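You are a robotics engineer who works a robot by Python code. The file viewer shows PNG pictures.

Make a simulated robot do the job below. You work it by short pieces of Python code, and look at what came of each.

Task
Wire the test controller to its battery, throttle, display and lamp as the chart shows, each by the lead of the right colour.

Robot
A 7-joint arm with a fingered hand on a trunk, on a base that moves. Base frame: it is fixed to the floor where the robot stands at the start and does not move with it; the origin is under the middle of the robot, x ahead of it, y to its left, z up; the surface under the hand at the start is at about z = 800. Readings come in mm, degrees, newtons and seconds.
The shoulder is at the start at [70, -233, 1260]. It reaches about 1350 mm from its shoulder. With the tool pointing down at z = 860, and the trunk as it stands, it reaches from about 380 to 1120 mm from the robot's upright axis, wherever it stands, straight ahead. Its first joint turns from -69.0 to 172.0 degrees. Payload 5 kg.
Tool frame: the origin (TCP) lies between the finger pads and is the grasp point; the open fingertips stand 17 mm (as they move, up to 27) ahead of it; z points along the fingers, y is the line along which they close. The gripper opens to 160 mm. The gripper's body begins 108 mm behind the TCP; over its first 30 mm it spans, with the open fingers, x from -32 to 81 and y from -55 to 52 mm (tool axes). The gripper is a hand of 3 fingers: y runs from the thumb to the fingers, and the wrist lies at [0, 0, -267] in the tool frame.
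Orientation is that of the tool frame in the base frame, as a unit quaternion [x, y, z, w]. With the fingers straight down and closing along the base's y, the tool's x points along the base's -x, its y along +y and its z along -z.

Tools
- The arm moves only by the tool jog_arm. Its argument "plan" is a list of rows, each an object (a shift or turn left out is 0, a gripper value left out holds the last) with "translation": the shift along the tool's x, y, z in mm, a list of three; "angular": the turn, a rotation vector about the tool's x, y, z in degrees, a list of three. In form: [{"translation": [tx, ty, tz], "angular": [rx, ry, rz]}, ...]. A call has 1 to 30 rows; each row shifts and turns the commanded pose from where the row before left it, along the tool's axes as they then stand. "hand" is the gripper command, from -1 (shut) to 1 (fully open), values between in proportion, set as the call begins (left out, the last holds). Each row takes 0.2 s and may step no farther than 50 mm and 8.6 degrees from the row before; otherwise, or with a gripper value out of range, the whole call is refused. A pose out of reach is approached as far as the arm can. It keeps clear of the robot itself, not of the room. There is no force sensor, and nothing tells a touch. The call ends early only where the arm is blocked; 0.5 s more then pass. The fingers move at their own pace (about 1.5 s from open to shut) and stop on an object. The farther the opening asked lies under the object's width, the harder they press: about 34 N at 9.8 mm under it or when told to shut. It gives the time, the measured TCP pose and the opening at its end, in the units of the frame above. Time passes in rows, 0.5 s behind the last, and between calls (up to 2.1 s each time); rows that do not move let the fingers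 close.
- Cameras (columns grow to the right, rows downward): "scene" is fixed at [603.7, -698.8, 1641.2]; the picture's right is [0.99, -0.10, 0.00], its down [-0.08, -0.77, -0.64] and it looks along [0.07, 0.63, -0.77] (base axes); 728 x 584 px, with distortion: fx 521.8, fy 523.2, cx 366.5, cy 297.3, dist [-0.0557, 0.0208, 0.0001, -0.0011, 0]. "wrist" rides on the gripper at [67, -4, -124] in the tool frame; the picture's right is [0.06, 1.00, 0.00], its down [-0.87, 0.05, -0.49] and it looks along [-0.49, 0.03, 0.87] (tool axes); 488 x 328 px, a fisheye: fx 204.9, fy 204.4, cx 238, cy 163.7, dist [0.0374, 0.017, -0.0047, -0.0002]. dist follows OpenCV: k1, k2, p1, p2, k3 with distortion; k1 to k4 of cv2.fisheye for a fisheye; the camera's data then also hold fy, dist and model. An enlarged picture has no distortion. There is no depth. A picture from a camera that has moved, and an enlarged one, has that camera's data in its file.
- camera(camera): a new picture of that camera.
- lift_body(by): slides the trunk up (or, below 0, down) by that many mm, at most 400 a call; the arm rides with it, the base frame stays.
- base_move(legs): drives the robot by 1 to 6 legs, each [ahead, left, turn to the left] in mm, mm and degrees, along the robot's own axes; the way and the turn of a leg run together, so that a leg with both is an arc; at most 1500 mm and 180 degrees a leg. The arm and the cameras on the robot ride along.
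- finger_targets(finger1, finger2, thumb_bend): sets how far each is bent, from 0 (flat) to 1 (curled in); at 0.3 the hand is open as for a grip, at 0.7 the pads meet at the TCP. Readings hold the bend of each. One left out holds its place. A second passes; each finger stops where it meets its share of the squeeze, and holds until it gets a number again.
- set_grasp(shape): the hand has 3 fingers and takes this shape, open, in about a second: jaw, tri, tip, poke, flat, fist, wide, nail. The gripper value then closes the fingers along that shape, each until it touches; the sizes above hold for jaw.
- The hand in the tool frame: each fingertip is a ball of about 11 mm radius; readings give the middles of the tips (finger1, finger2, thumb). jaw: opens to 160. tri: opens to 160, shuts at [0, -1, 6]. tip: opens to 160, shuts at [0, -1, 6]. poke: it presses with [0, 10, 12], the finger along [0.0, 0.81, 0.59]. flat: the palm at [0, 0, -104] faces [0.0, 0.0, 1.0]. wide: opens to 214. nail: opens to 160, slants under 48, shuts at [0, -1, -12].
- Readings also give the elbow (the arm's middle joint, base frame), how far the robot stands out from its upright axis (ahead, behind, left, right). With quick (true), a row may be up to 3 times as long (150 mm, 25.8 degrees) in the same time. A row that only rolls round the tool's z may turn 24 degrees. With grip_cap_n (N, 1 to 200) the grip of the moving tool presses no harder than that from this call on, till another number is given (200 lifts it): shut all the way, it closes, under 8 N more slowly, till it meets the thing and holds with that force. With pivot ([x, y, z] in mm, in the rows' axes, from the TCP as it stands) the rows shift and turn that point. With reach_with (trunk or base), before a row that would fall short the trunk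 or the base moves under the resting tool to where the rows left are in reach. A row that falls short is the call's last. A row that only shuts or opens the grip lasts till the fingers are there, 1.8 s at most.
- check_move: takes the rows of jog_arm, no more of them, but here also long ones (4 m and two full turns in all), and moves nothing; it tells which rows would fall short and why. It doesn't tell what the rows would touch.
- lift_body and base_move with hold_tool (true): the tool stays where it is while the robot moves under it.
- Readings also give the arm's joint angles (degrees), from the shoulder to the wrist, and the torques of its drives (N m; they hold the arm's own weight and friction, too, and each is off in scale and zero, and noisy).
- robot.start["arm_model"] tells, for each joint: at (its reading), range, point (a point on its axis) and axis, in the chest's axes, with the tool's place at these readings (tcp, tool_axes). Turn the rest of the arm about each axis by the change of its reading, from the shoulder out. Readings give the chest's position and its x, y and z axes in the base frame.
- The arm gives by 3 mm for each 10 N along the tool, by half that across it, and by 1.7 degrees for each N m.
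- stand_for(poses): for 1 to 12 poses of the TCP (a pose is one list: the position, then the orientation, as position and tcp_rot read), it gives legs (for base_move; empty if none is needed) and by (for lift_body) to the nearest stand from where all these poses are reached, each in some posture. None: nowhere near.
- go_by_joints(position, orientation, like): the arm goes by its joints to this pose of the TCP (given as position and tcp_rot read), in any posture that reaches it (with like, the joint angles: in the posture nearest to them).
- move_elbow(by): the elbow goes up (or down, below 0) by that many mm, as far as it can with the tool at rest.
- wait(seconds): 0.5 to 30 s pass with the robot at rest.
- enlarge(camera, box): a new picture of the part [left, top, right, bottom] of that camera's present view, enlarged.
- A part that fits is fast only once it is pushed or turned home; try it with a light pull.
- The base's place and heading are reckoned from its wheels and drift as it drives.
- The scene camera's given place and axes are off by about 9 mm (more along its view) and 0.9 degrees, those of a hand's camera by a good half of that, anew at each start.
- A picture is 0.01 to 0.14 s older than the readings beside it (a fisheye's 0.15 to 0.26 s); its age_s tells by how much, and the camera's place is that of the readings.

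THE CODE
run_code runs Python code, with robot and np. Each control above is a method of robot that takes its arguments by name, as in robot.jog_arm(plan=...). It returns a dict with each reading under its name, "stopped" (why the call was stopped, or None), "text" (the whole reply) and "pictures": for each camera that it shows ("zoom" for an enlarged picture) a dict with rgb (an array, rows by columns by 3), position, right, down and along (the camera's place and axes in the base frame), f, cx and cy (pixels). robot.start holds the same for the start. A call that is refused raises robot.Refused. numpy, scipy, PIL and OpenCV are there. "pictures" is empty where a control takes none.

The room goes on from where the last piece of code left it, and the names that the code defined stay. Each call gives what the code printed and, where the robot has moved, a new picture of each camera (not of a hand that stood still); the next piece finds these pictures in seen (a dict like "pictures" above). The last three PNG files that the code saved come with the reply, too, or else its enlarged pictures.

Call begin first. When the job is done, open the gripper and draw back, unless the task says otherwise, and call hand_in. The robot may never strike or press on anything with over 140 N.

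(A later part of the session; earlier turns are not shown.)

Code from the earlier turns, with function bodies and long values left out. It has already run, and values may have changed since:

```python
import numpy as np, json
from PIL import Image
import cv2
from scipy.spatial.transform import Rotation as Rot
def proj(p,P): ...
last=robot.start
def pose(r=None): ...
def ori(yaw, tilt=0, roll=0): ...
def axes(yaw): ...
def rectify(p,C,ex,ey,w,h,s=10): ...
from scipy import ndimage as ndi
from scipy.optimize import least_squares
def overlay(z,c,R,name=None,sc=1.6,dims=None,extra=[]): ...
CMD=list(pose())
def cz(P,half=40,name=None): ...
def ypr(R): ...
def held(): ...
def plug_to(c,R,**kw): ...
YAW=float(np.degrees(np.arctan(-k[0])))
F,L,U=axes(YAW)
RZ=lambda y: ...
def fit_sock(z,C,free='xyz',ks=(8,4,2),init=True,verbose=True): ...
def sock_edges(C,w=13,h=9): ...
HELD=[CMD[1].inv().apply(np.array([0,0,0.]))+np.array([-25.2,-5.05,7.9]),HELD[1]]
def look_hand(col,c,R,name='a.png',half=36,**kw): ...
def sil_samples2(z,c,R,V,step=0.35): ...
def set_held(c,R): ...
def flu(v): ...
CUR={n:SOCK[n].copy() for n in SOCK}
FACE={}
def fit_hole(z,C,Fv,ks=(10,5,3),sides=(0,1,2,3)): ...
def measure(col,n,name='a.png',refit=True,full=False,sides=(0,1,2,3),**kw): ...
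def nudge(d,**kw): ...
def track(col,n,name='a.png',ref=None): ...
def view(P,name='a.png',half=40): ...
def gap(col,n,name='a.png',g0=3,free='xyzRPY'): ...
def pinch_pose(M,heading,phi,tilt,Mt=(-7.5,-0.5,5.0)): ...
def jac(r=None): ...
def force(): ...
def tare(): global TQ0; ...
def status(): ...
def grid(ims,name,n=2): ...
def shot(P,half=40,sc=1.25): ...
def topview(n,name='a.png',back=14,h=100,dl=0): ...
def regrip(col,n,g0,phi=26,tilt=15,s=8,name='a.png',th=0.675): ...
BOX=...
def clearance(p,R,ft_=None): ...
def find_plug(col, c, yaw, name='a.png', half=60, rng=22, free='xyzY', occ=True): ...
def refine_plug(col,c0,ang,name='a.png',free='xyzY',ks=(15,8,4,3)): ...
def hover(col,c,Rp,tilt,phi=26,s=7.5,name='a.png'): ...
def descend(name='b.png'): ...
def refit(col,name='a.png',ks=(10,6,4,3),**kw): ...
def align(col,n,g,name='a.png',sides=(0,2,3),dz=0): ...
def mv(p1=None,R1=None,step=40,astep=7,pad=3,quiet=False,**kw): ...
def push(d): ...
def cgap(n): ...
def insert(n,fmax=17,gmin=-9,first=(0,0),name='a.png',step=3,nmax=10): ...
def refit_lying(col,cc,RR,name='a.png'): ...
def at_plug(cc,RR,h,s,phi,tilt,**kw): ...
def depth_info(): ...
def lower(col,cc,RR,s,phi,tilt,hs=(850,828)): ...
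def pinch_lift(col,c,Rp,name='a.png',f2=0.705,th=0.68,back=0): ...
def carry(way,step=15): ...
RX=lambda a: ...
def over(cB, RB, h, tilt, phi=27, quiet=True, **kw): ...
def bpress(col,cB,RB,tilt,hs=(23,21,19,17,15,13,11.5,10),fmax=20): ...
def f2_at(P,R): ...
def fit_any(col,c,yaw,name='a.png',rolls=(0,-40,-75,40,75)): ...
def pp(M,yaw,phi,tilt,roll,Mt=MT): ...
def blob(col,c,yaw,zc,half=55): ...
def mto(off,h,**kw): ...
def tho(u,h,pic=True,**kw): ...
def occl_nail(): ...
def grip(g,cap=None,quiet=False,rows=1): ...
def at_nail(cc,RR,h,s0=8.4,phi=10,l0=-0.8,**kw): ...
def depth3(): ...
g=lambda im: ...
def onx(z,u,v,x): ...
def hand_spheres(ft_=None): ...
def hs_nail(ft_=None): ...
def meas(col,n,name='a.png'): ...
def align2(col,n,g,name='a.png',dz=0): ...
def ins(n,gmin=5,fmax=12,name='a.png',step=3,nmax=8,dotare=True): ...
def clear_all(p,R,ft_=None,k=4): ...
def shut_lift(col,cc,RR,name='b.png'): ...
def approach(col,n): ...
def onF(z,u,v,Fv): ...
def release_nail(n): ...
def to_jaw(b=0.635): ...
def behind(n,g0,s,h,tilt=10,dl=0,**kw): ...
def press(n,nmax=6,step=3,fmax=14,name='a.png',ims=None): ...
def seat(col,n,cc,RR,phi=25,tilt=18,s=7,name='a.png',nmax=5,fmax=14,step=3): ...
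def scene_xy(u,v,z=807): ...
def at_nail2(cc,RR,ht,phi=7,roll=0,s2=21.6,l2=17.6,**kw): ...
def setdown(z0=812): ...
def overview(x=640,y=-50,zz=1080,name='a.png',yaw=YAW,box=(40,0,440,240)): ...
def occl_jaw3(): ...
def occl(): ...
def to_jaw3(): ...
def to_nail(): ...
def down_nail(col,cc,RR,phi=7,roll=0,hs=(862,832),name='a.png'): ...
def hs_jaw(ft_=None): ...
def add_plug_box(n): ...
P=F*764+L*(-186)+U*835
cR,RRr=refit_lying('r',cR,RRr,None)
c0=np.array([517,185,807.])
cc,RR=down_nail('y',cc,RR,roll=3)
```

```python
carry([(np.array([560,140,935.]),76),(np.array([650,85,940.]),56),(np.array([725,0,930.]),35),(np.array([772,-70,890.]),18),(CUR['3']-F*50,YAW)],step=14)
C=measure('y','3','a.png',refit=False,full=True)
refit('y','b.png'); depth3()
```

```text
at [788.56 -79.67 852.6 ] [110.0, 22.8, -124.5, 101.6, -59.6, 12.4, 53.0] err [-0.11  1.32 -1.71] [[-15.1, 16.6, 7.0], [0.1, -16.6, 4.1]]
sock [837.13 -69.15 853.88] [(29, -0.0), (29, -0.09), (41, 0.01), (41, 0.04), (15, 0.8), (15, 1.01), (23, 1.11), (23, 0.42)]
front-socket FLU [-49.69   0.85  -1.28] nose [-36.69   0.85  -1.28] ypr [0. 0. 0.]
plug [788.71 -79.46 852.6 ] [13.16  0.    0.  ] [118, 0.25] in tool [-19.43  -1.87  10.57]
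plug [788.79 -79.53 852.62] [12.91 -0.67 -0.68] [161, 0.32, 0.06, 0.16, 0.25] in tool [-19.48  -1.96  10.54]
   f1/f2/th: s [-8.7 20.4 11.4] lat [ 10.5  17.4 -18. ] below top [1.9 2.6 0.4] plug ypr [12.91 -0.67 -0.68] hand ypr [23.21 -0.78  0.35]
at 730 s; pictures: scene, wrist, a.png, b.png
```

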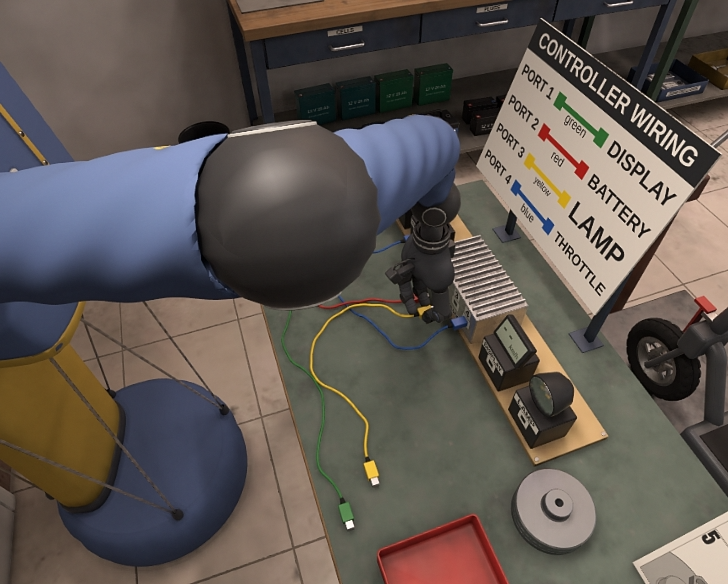

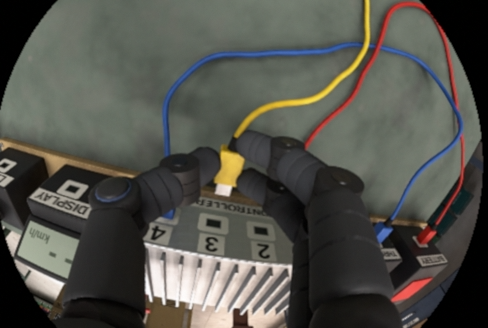

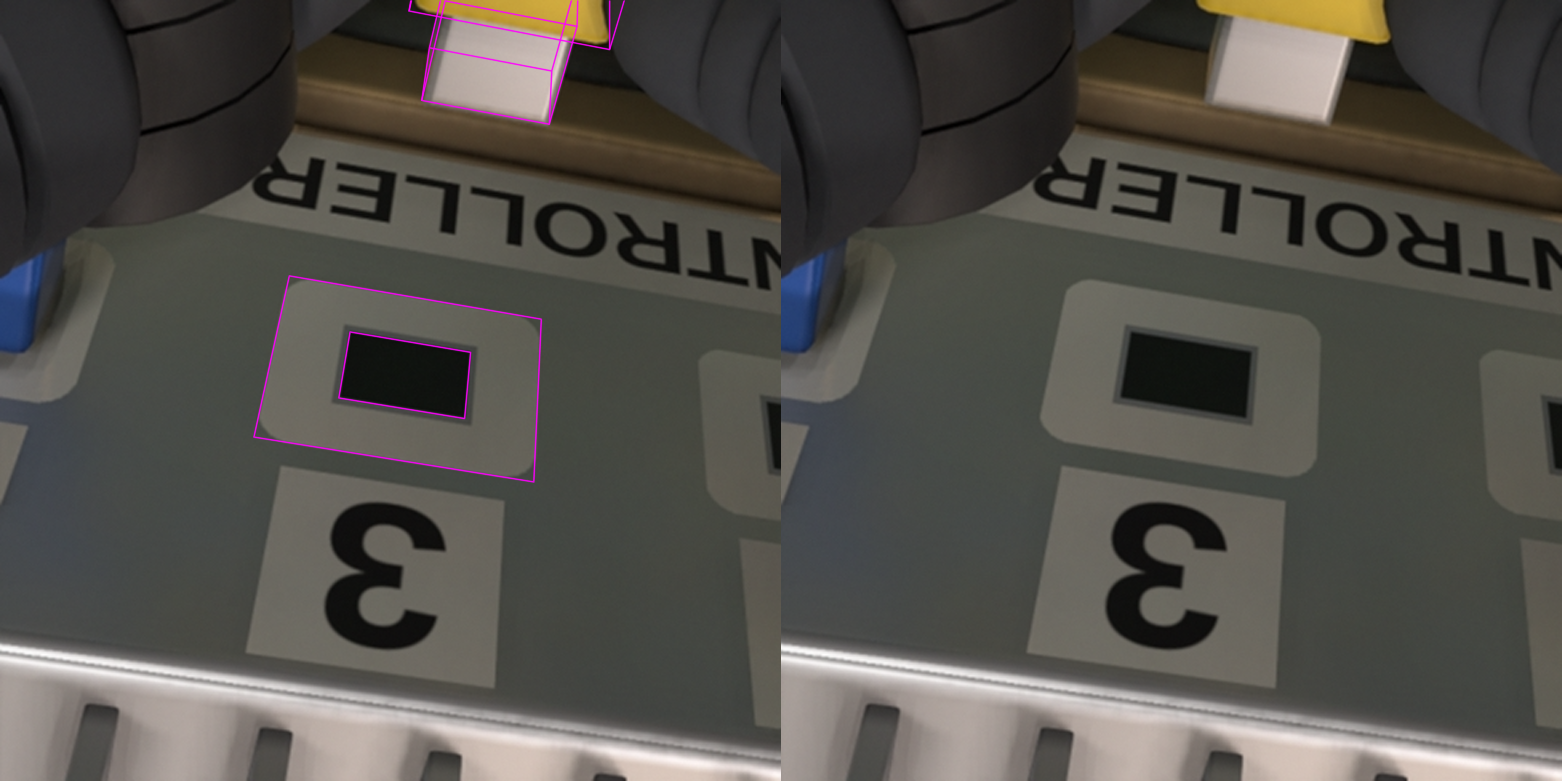

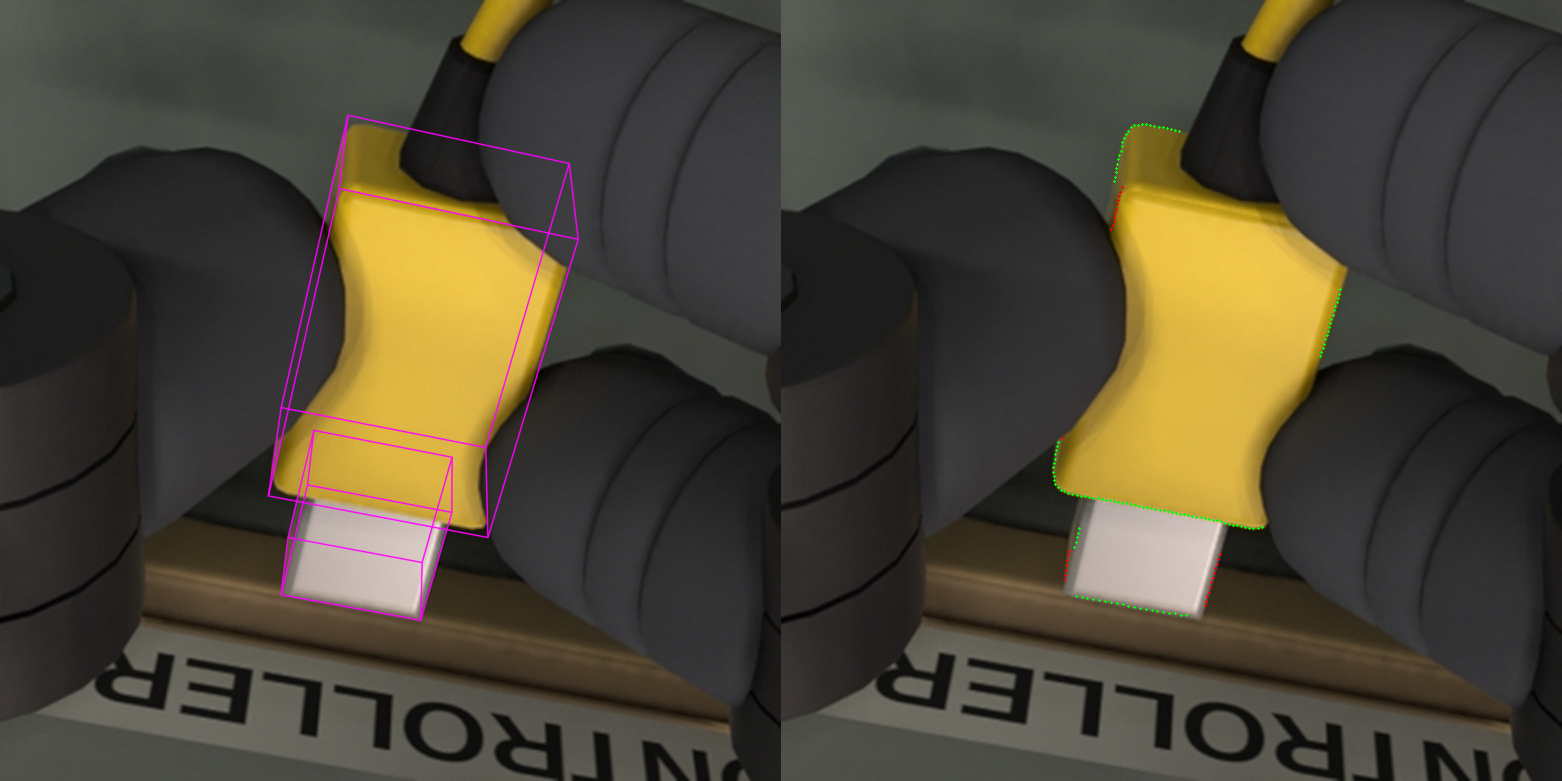

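```python
for gp in (17,10,5):
    R=RZ(YAW)*HELD[1].inv(); print(gp,clear_all(CUR['3']-F*gp-R.apply(HELD[0]),R,k=5))
align2('y','3',26,None); align2('y','3',21,None); align2('y','3',17.5,'a.png')
```

```text
17 [(5.7, 1, 10), (6.6, 0, 10), (13.2, 2, 10), (13.6, 13, 0), (14.5, 14, 0)]
10 [(5.2, 1, 10), (5.8, 0, 10), (6.6, 13, 0), (7.5, 14, 0), (7.5, 15, 0)]
5 [(1.6, 13, 0), (2.5, 14, 0), (2.5, 15, 0), (5.2, 1, 10), (5.7, 2, 0)]
sock [838.89 -66.64 851.36] front-socket FLU [-28.29  -2.05   2.53] pose err [ 0.87  0.28 -1.48]
sock [838.28 -66.48 851.43] front-socket FLU [-20.45  -0.3   -0.08] pose err [ 0.96 -0.52 -0.85]
sock [837.82 -67.08 852.19] front-socket FLU [-16.91   0.48  -0.76] pose err [ 1.57 -0.11 -0.83]
at 734 s; pictures: scene, wrist, a.png
```

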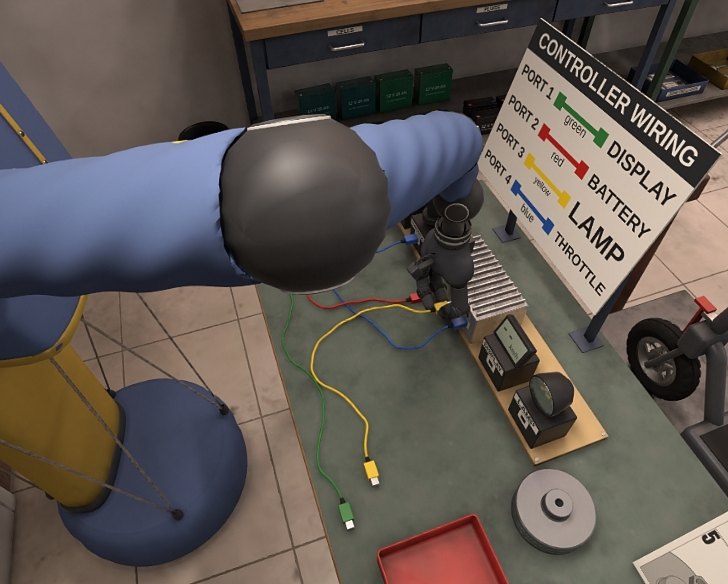

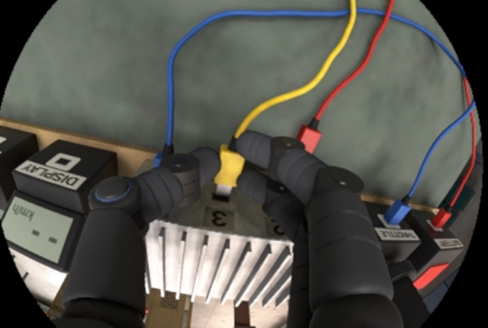

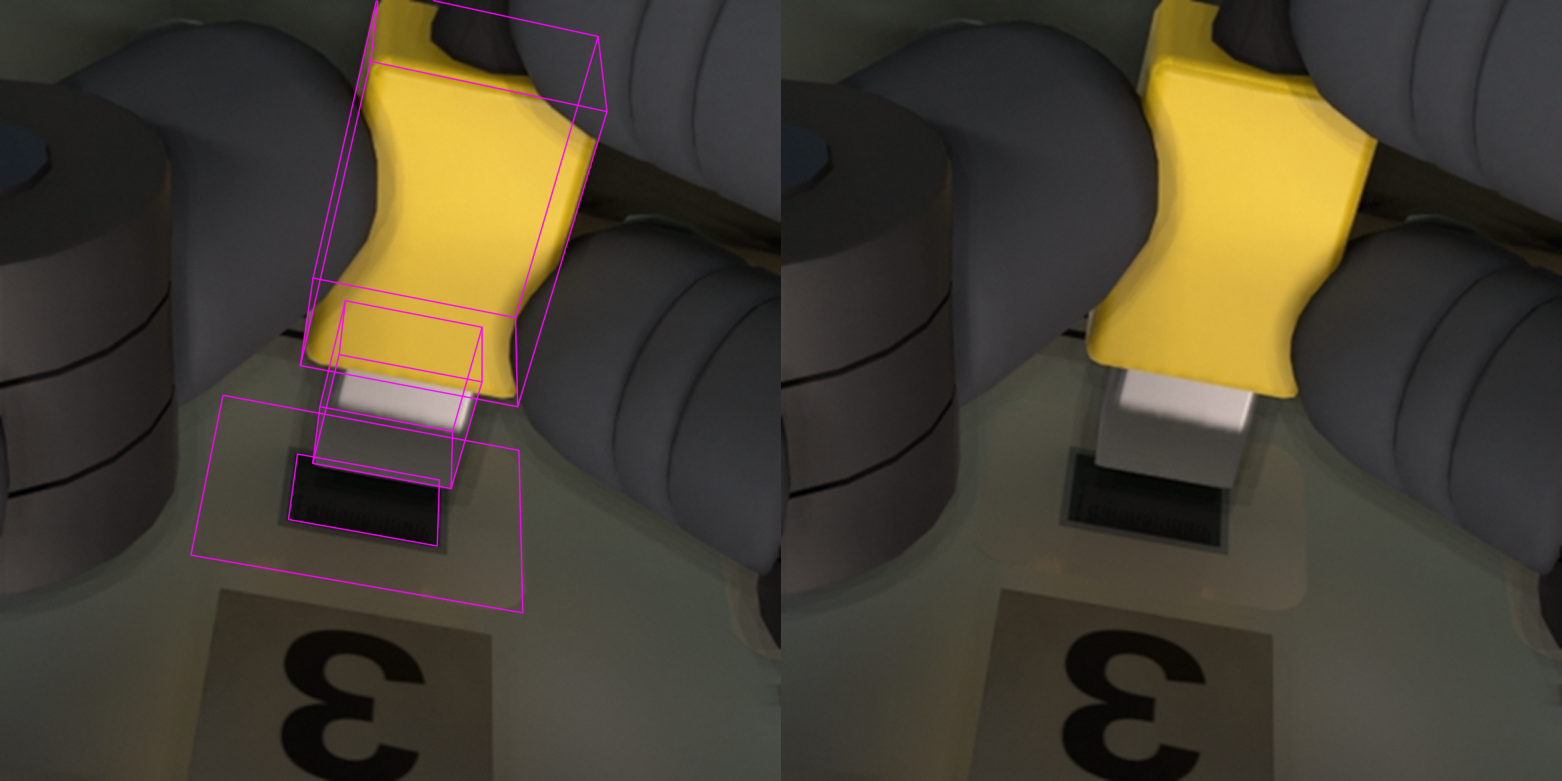

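```python
plug_to(CUR['3']-F*44,RZ(YAW),step=8,quiet=True)
z=cz(CUR['3']+U*8,44); C=fit_sock(z,CUR['3'],ks=(20,12,8,4,2),init=False); CUR['3']=C; print(flu(C),flu(pose()[0]-CMD[0]))
im=rectify(z,C+U*12,-L,-U,56,56,14); Image.fromarray(g(im)).save('a.png')
gr=np.log(im.astype(np.float32).mean(2)+10)
def prof_edges(pr,sc,off):
    d=np.gradient(cv2.GaussianBlur(pr.reshape(-1,1),(0,0),1.5).ravel()); a=np.abs(d)
    return [(round((i-off)/sc,2),round(float(d[i]),3)) for i in range(2,len(d)-2) if a[i]>a[i-1] and a[i]>=a[i+1] and a[i]>0.012]
print('cols at plate',prof_edges(gr[28*14-4*14:28*14-2*14].mean(0),14,28*14))
print('rows at l=-8',[(round(12-u,2),v) for u,v in prof_edges(gr[:,28*14+7*14:28*14+9*14].mean(1),14,28*14)])
```

```text
sock [836.84 -68.48 854.58] [(29, -0.06), (29, -0.05), (41, 0.03), (41, 0.05), (15, 0.73), (15, 0.9), (23, 1.0), (23, 0.32)]
[ 799.1  -257.74  854.58] [ 0.9   1.13 -0.98]
cols at plate [(-11.14, 0.028), (10.93, -0.051)]
rows at l=-8 [(39.71, 0.02), (39.43, 0.021), (39.0, 0.023), (37.79, 0.013), (37.29, -0.073), (36.93, 0.062), (36.07, -0.07), (33.93, 0.055), (13.86, -0.046), (11.07, 0.051), (-11.0, -0.042)]
at 736 s; pictures: scene, wrist, a.png
```

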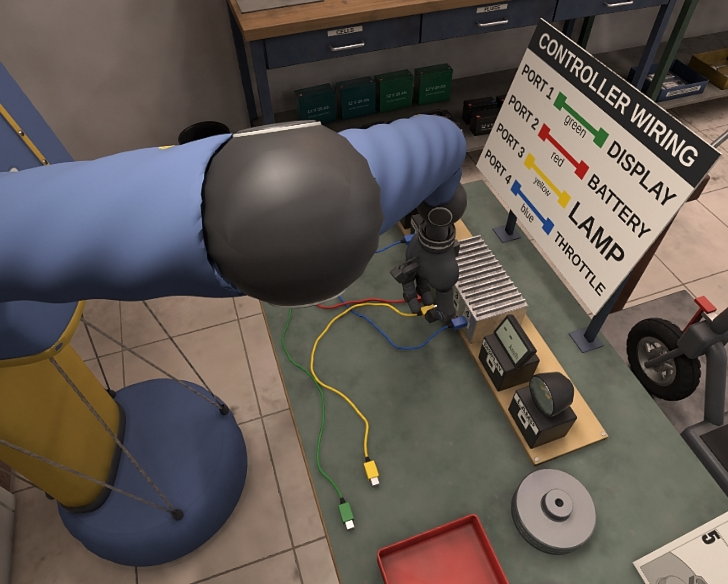

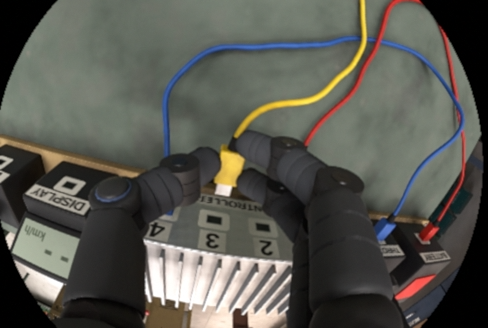

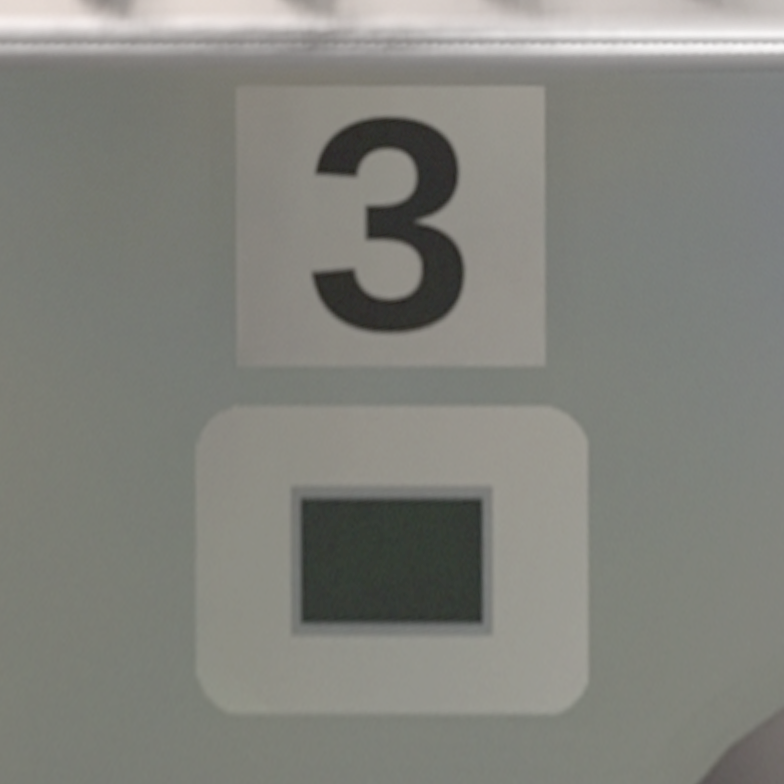

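```python
def port_samples():
    P=[];N=[];grp=[]
    for gi,(c,w,h,m) in enumerate([(U*23.9+L*0.1,22.06,20.05,1.2),(U*0,13.0,9.0,1.0)]):
        for si,(n,e,a,b) in enumerate([(L,U,w/2,h/2),(-L,U,w/2,h/2),(U,L,h/2,w/2),(-U,L,h/2,w/2)]):
            for t in np.arange(-b+m,b-m+0.01,0.5): P.append(c+n*a+e*t);N.append((n,e));grp.append(gi*4+si)
    return np.array(P),np.array(N),np.array(grp)
def fit_port(z,C,ks=(10,6,3,2),skip=(7,),verbose=True):
    P,N,grp=port_samples(); m=~np.isin(grp,skip); P,N,grp=P[m],N[m],grp[m]
    G=cv2.GaussianBlur(z['rgb'].astype(np.float32).mean(2),(0,0),0.8); Lg=np.log(G+10); x=np.r_[C,0.]
    pts=lambda x:x[:3]+Rot.from_rotvec(L*np.radians(x[3])).apply(P)
    for k in ks:
        X=pts(x); uv=proj(z,X); t=proj(z,X+N[:,1]*0.1)-uv; nn=np.stack([t[:,1],-t[:,0]],1); nn/=np.linalg.norm(nn,axis=1)[:,None]
        nn*=np.sign(((proj(z,X+N[:,0]*0.1)-uv)*nn).sum(1))[:,None]
        tt=np.zeros(len(P)); ok=np.zeros(len(P),bool); ts=np.arange(-k-2,k+2.01,0.5)
        pr=ndi.map_coordinates(Lg,[uv[:,1,None]+nn[:,1,None]*ts,uv[:,0,None]+nn[:,0,None]*ts],order=1,mode='nearest')
        d=np.gradient(ndi.gaussian_filter1d(pr,1.5,axis=1),axis=1)*2
        d=np.where((grp<4)[:,None],abs(d),d)
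        i=np.argmax(d[:,4:-4],1)+4; ar=np.arange(len(i)); a,b,c=d[ar,i-1],d[ar,i],d[ar,i+1]
        tt=ts[i]+0.5*np.clip(0.5*(a-c)/np.minimum(a-2*b+c,-1e-9),-1,1); ok=b>0.015
        tg=uv+nn*tt[:,None]
        x=least_squares(lambda x:np.r_[((proj(z,pts(x))-tg)*nn).sum(1)[ok],x[3]*1.0],x,loss='cauchy',f_scale=max(0.5,k/5)).x
    rs=((proj(z,pts(x))-tg)*nn).sum(1)
    if verbose: print('port',flu(x[:3]).round(2),'pitch',x[3].round(2),[(int((ok&(grp==i)).sum()),round(float(np.median(rs[ok&(grp==i)])),2)) for i in range(8) if (ok&(grp==i)).any()])
    return x[:3]
def measp(col,n,name='a.png'):
    cH,RH=held(); C0=CUR[n]
    z=cz(C0+U*10,44); C=fit_port(z,C0)
    assert np.linalg.norm(C-C0)<5,(C,C0)
    CUR[n]=C; FACE[n]=C@F
    print('front-socket FLU',flu(cH-C),'pose err',flu(pose()[0]-CMD[0]))
    if name: 
        im=overlay(z,cH,RH,extra=sock_edges(C)+sock_edges(C+U*23.9,22,20)); Image.fromarray(np.hstack([im,cv2.resize(g(z['rgb']),None,fx=1.6,fy=1.6,interpolation=cv2.INTER_CUBIC)])).save(name)
    return flu(cH-C)
def alignp(col,n,g_,name='a.png',dz=0):
    plug_to(CUR[n]-F*g_+U*dz,RZ(YAW),step=5,quiet=True); return measp(col,n,name)
measp('y','3',None)
alignp('y','3',30,None); alignp('y','3',22,None); alignp('y','3',17.5,'a.png')
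```

```text
port [ 798.97 -257.72  854.63] pitch 0.1 [(36, -0.04), (36, -0.07), (40, 0.04), (40, 0.17), (15, 0.24), (15, 0.55), (23, 0.28)]
front-socket FLU [-42.6    1.13  -2.44] pose err [ 0.9   1.13 -0.98]
port [ 798.04 -257.69  854.31] pitch 0.07 [(36, -0.03), (25, -0.03), (27, 0.08), (36, 0.22), (15, 0.14), (15, 0.18), (23, 0.26)]
front-socket FLU [-29.07  -0.03   0.32] pose err [ 2.32  1.12 -1.82]
port [ 798.38 -257.14  854.84] pitch -0.03 [(36, 0.01), (36, -0.06), (35, 0.06), (40, 0.21), (15, 0.07), (15, 0.13), (23, 0.35)]
front-socket FLU [-22.35  -0.56  -0.54] pose err [ 2.25  0.27 -1.7 ]
port [ 798.57 -257.05  854.6 ] pitch -0.03 [(36, 0.03), (36, -0.06), (40, 0.03), (40, 0.21), (15, 0.03), (15, 0.1), (23, 0.29)]
front-socket FLU [-17.69  -0.08   0.24] pose err [ 1.47 -0.01 -0.94]
at 739 s; pictures: scene, wrist, a.png
```

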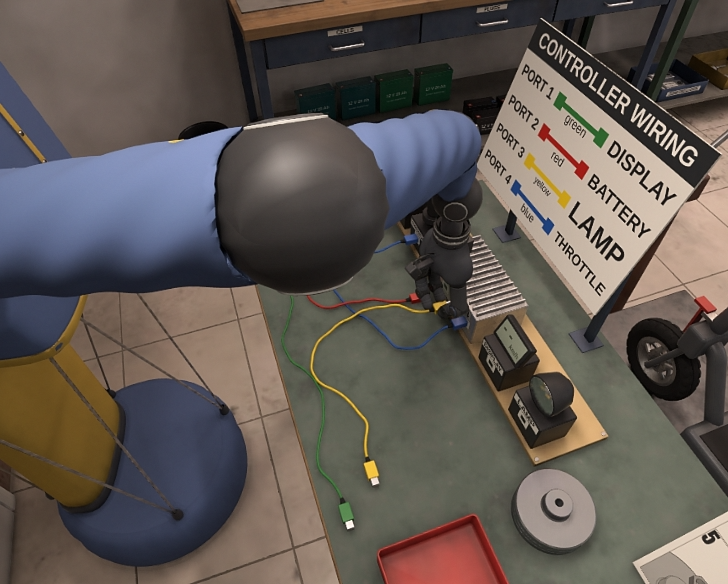

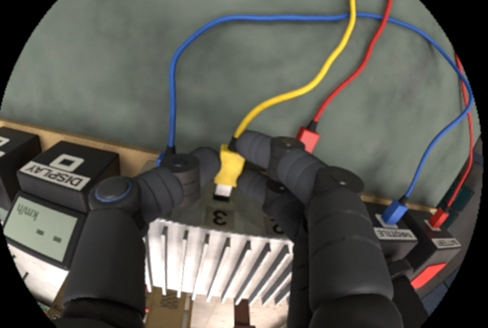

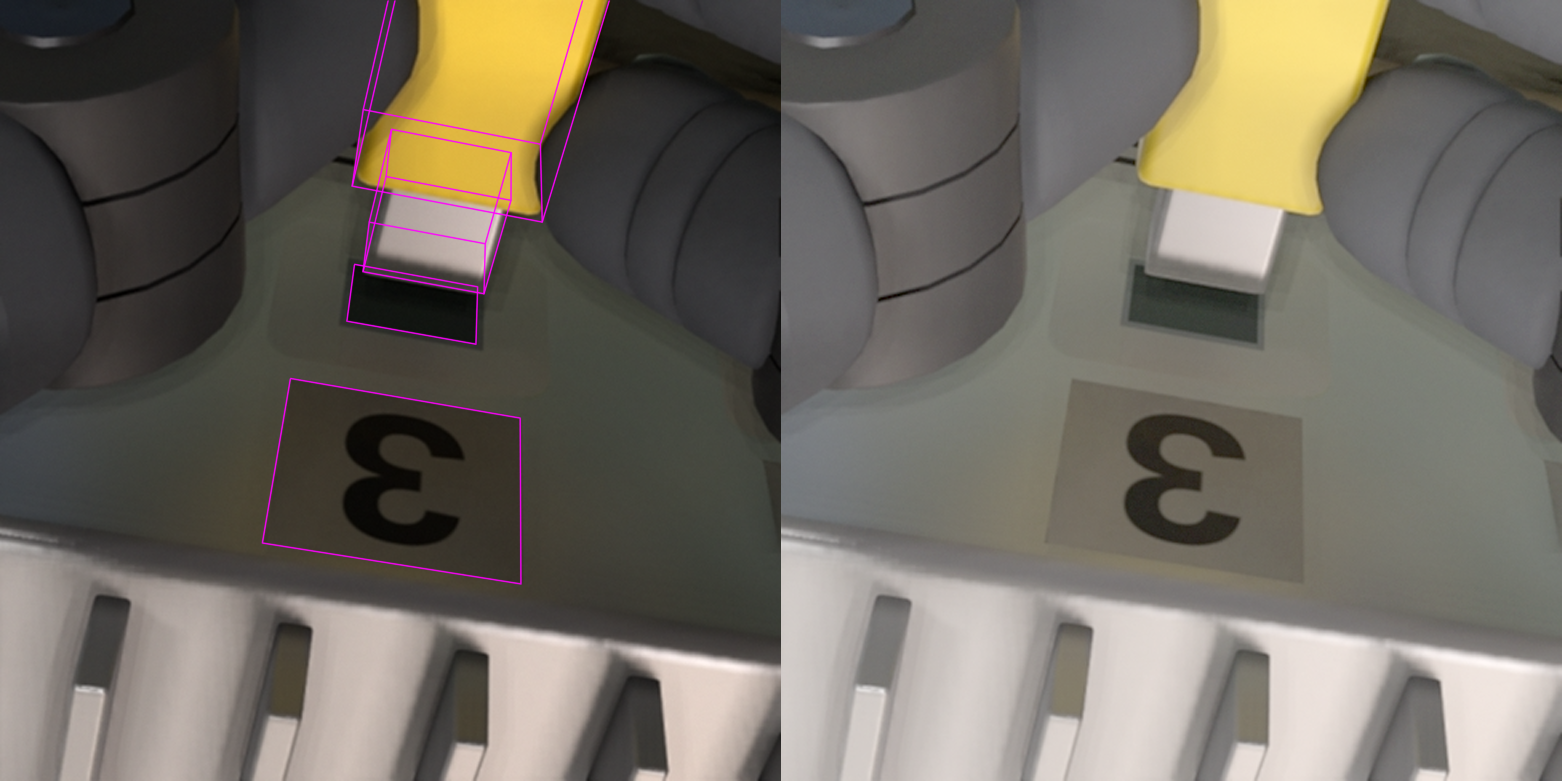

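```python
ins('3',gmin=2.6,fmax=7)
print(clear_all(*CMD))
```

```text
err FLU [ 1.17 -0.33 -1.84] force FLU [-0.5 -0.2 -0.1] tips [[-15.1, 16.6, 7.0], [0.1, -16.6, 4.1]]
cmd gap 14.7
   err FLU [ 1.95 -0.4  -0.94] force FLU [-0.5  0.1  1.2] tips [[-15.1, 16.6, 7.0], [0.1, -16.6, 4.1]]
cmd gap 11.7
   err FLU [ 0.4   0.5  -1.34] force FLU [ 2.2 -0.3  1.5] tips [[-15.1, 16.6, 7.0], [0.1, -16.6, 4.1]]
cmd gap 8.7
   err FLU [-1.3   0.81 -0.14] force FLU [ 9.2 -0.5  1.3] tips [[-15.1, 16.6, 7.0], [0.1, -16.6, 4.1]]
cmd gap 5.7
[(2.9, 13, 0), (3.8, 14, 0), (3.9, 15, 0), (6.8, 1, 10)]
at 742 s; pictures: scene, wrist, a.png
```

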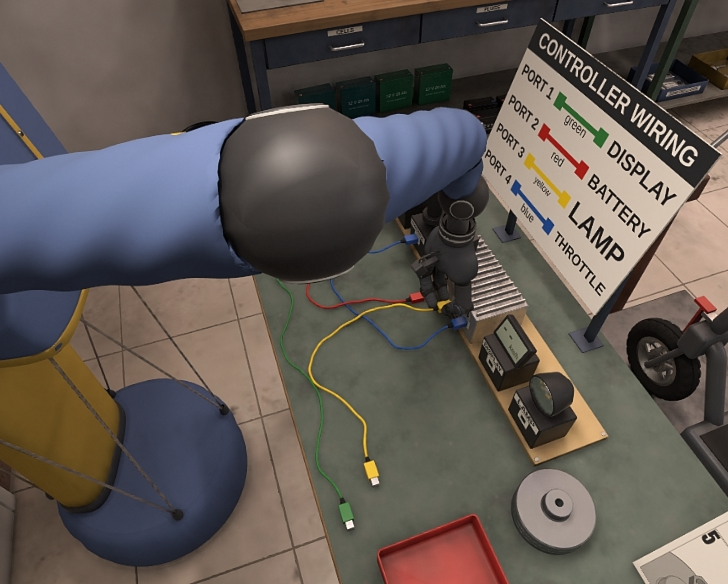

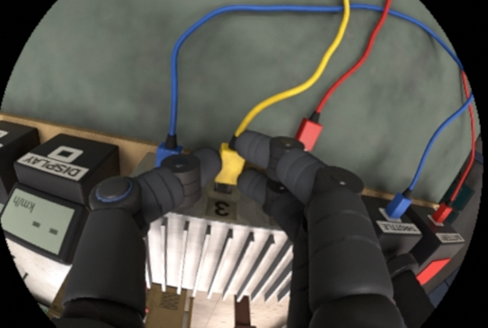

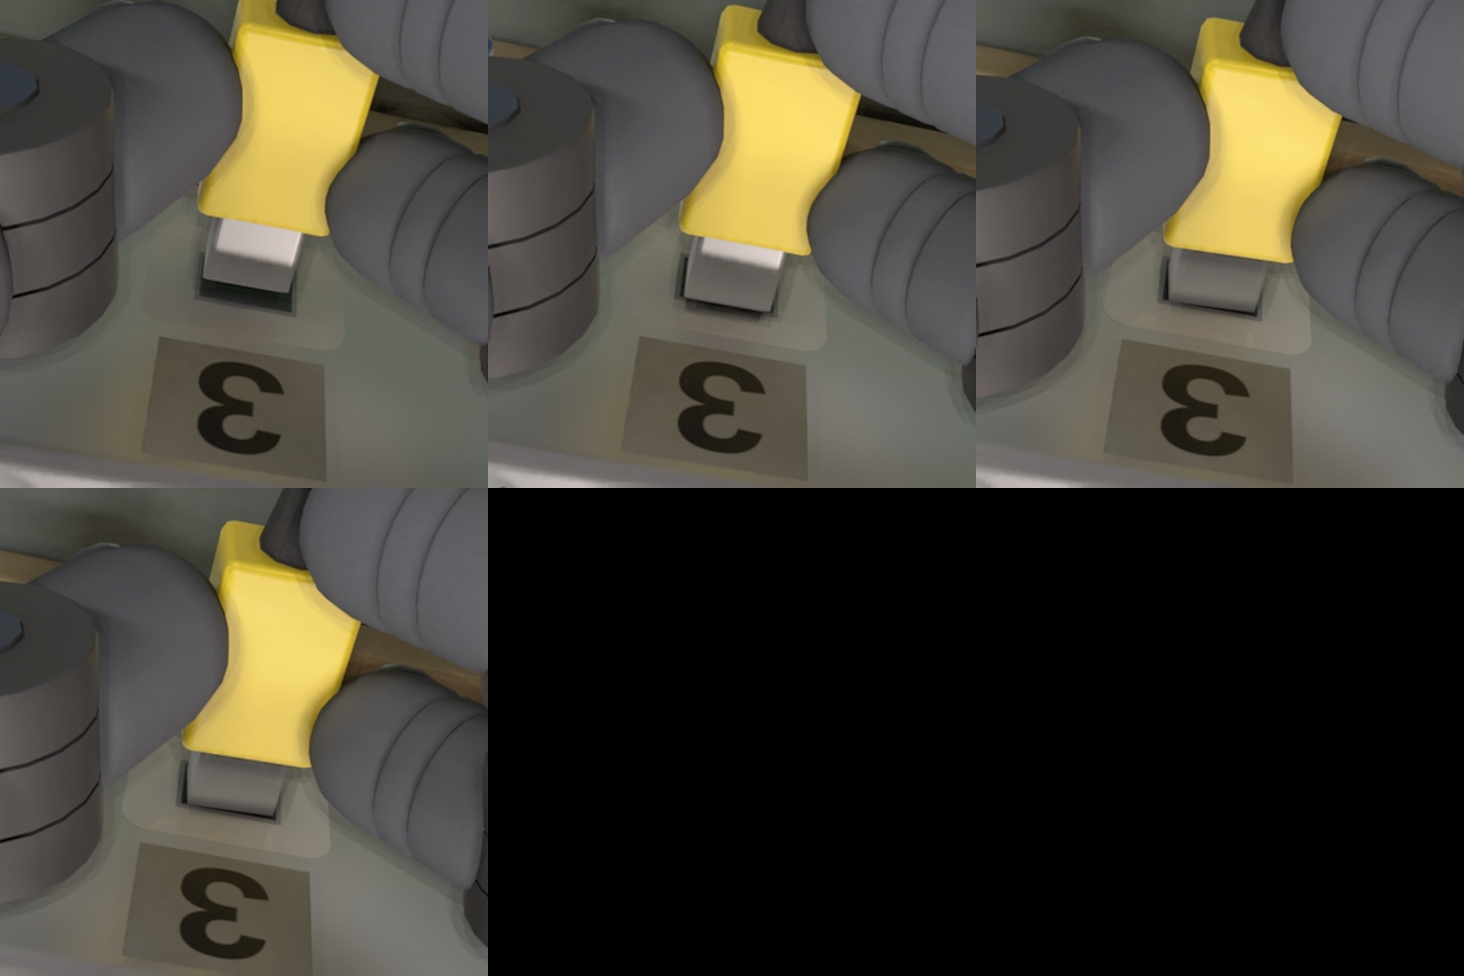

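```python
def state(col,n,name='a.png'):
    z=cz(CUR[n]+U*10,44); C=fit_port(z,CUR[n],ks=(20,10,6,3,2),skip=(7,))
    c_,R_,z2=look_hand(col,*held(),name=None,half=40,usetip=False,ks=(12,6,4,3),sig=3)
    print('front-socket',flu(c_-C),'nose',flu(c_+R_.apply([13,0,0])-C),'ypr',ypr(RZ(YAW).inv()*R_),'force',force().round(1))
    z3=cz(C-F*6,24)
    Image.fromarray(np.hstack([overlay(z3,c_,R_,extra=sock_edges(C)),cv2.resize(g(z3['rgb']),None,fx=1.6,fy=1.6,interpolation=cv2.INTER_CUBIC)])).save(name)
    return C,c_,R_
_=state('y','3','a.png')
push([-2.5,0,0])
_=state('y','3','b.png')
```

```text
port [ 801.81 -257.37  854.01] pitch -0.52 [(36, 0.02), (36, 0.02), (40, -0.01), (40, -0.04), (5, -1.17), (15, -0.06), (23, -0.46)]
plug [830.   -69.45 853.38] [12.65  0.01 -4.71] [112, 0.16] in tool [-18.82  -1.86  12.01]
front-socket [-9.59  0.25 -0.63] nose [ 3.41  0.12 -0.63] ypr [-0.55  0.01 -4.71] force [ 9.2 -0.5  1.3]
   err FLU [ 0.98  0.76 -0.24] force FLU [ 5.3 -0.3  0.7] tips [[-15.1, 16.6, 7.0], [0.1, -16.6, 4.1]]
port [ 799.52 -257.31  854.35] pitch -0.51 [(36, 0.03), (36, -0.01), (40, -0.01), (40, -0.03), (5, -1.24), (15, 0.04), (23, -0.5)]
plug [827.5  -69.83 853.75] [13.47  0.51 -3.78] [110, 0.16] in tool [-18.84  -1.64  11.64]
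front-socket [-9.82  0.39 -0.6 ] nose [ 3.18  0.45 -0.71] ypr [ 0.28  0.51 -3.78] force [ 5.3 -0.3  0.7]
at 743 s; pictures: scene, wrist, a.png, b.png
```

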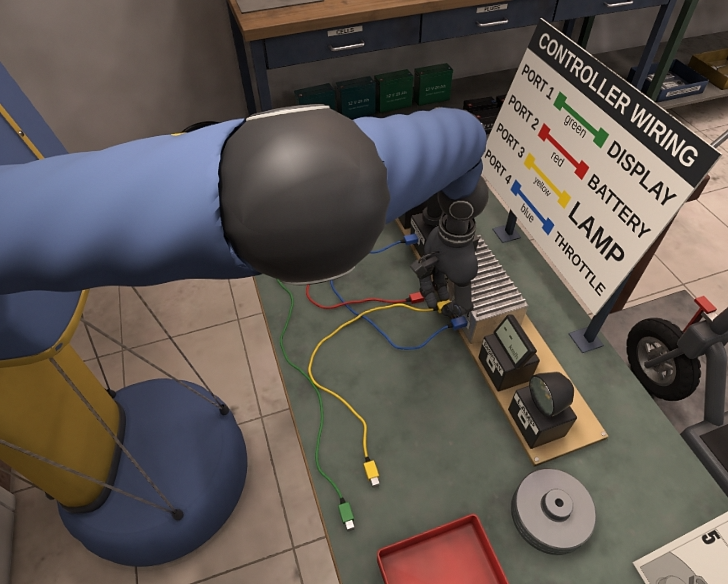

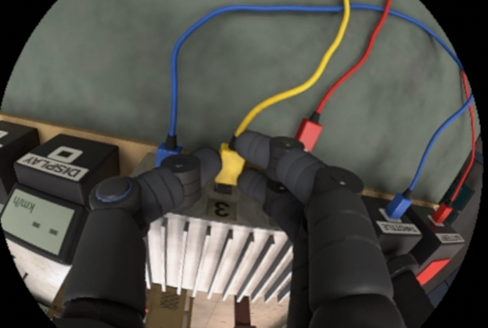

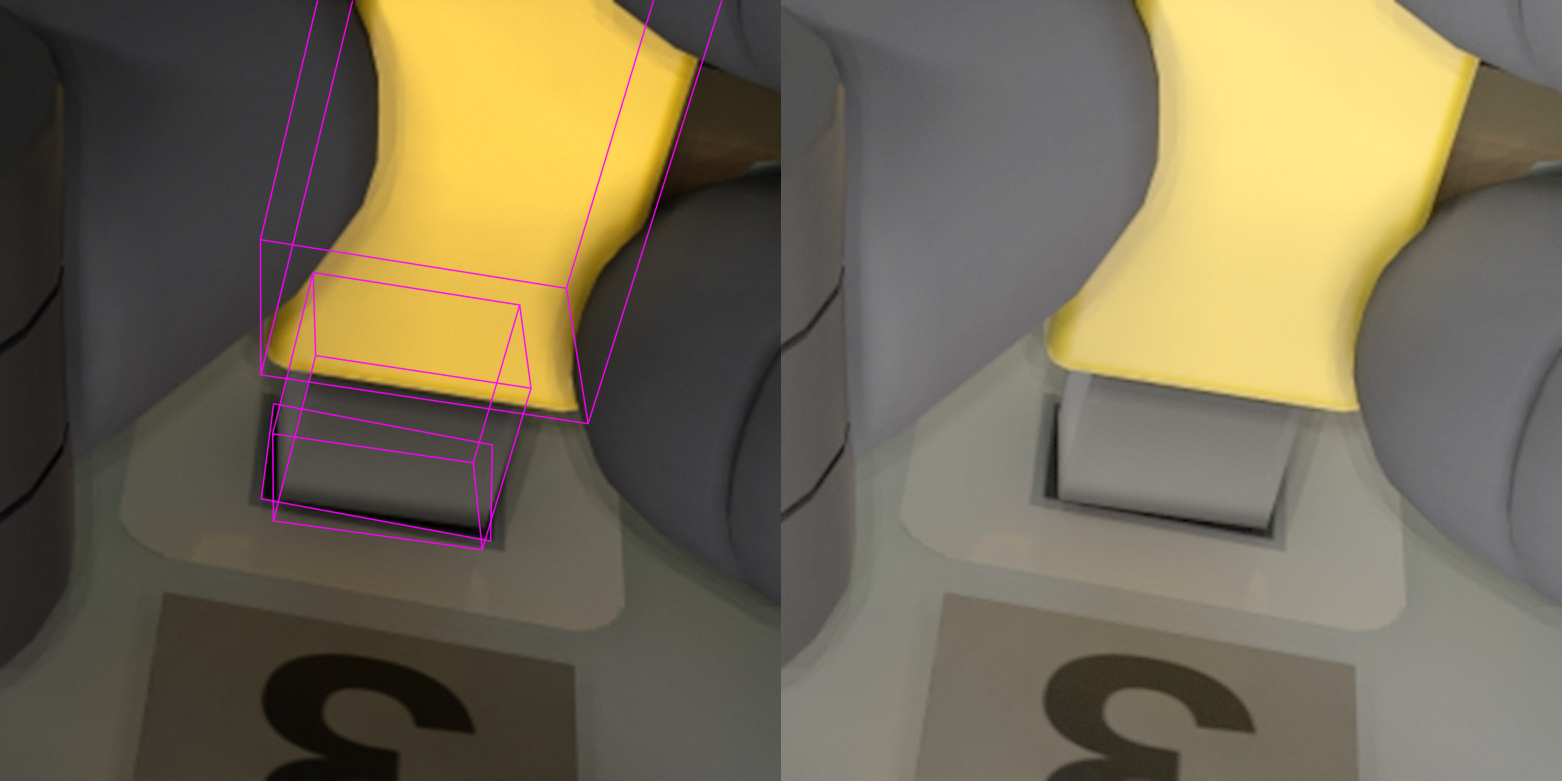

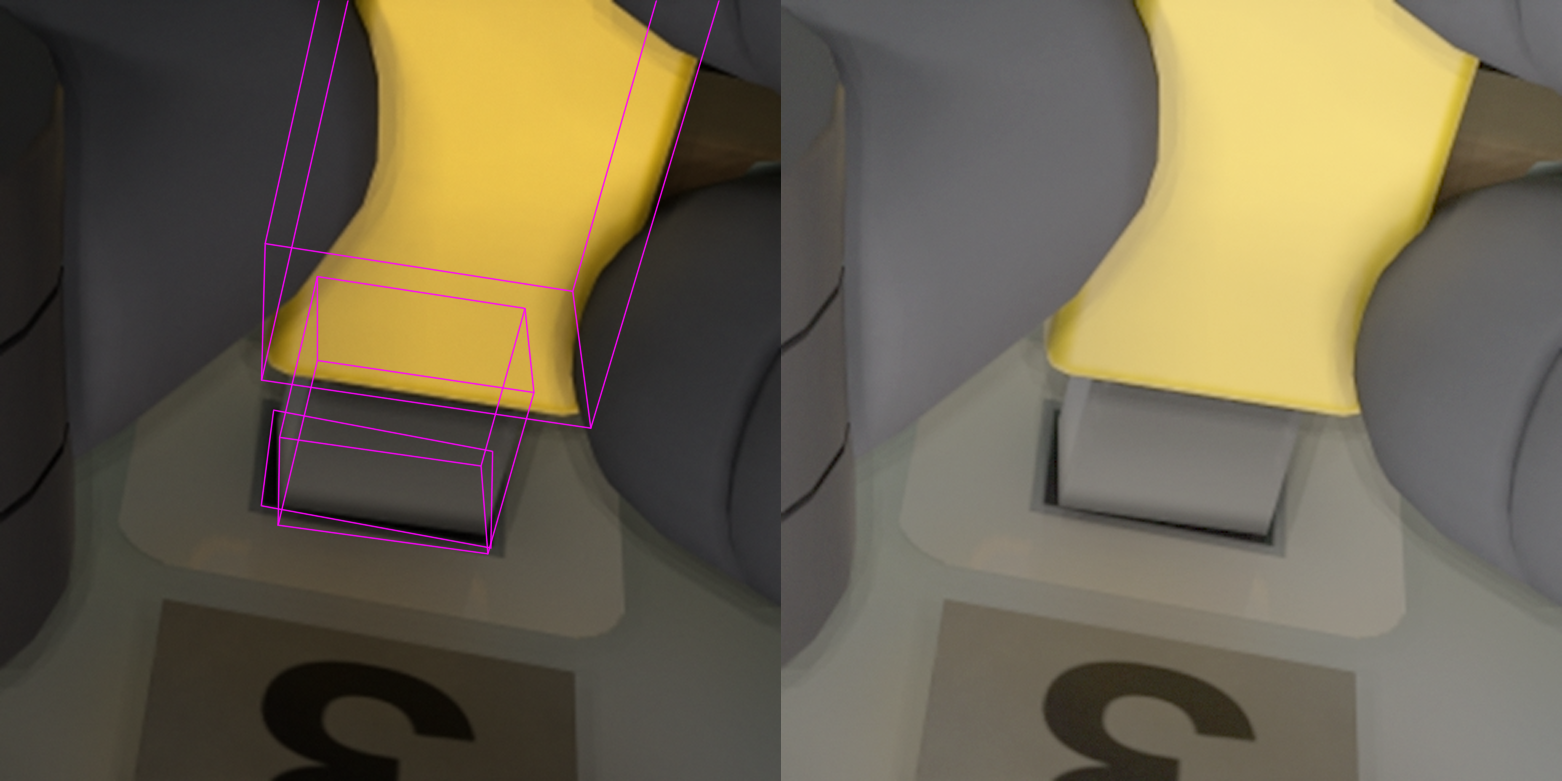

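```python
push([-4,0,0.3]); push([-3,0,0.3])
cH,RH=refit('y','b.png'); depth3()
```

```text
err FLU [ 1.86  0.15 -1.54] force FLU [-0.5  0.1 -0.2] tips [[-14.6, 8.4, 5.7], [0.8, -8.7, 4.1]]
   err FLU [ 1.95  1.76 -0.54] force FLU [-0.4  0.3  0.7] tips [[-15.0, 5.3, 5.7], [-0.5, -6.2, 4.3]]
plug [820.41 -72.33 855.44] [13.16  0.    0.  ] [11, 0.47] in tool [-18.22  -2.34  10.53]
plug [812.51 -75.13 864.93] [11.26 -0.03  0.23] [37, 1.44, -0.13, 0.11, 0.06] in tool [-9.91 -1.58  1.02]
   f1/f2/th: s [ 1.8 31.5 19.8] lat [ 1.5  7.9 -6.5] below top [10.2 11.1  9.9] plug ypr [11.26 -0.03  0.23] hand ypr [23.49 -0.25  1.13]
at 746 s; pictures: scene, wrist, b.png
```

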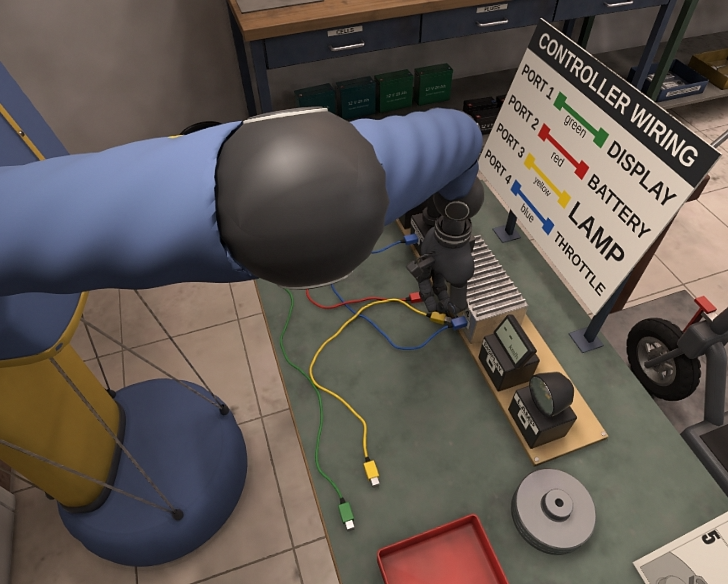

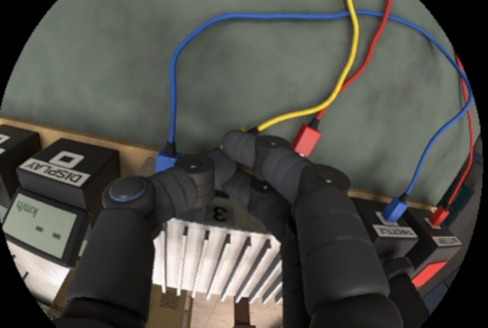

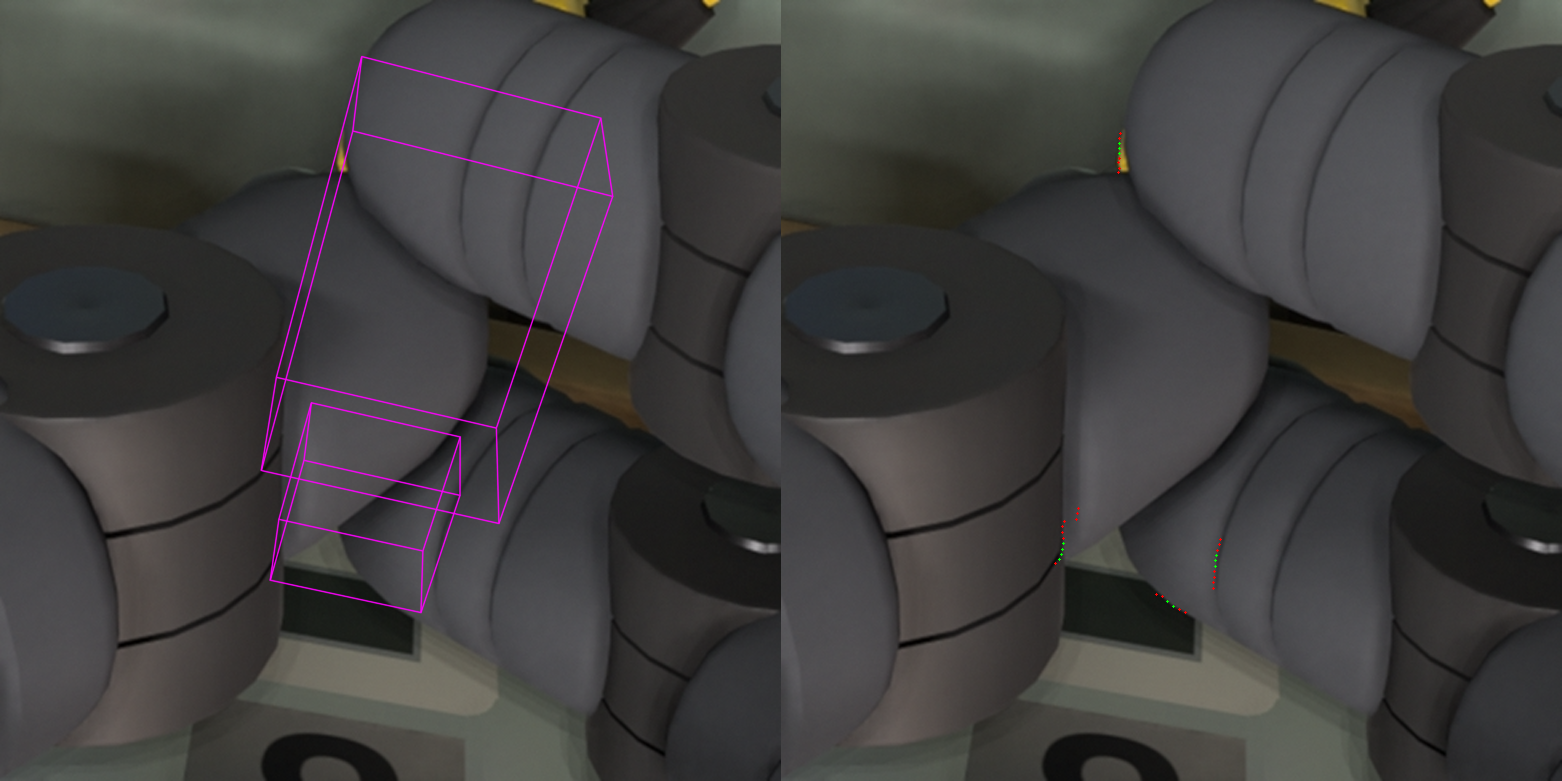

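```python
nudge([-15,0,25],step=10,quiet=True); grip(-0.55)
mv(np.array([775,-70,900.]),ori(-5,0),quiet=True)
c0=scene_xy(444,322); print(c0)
z=view(np.array([800,-72,807.]),'a.png',half=60)
```

```text
grip -0.55 [[15.0, 29.0, 6.3], [-15.4, 27.1, 5.9], [-0.2, -30.9, 5.5]] 36.3
[815.45 -80.7  807.  ]
at 752 s; pictures: scene, wrist, a.png
```

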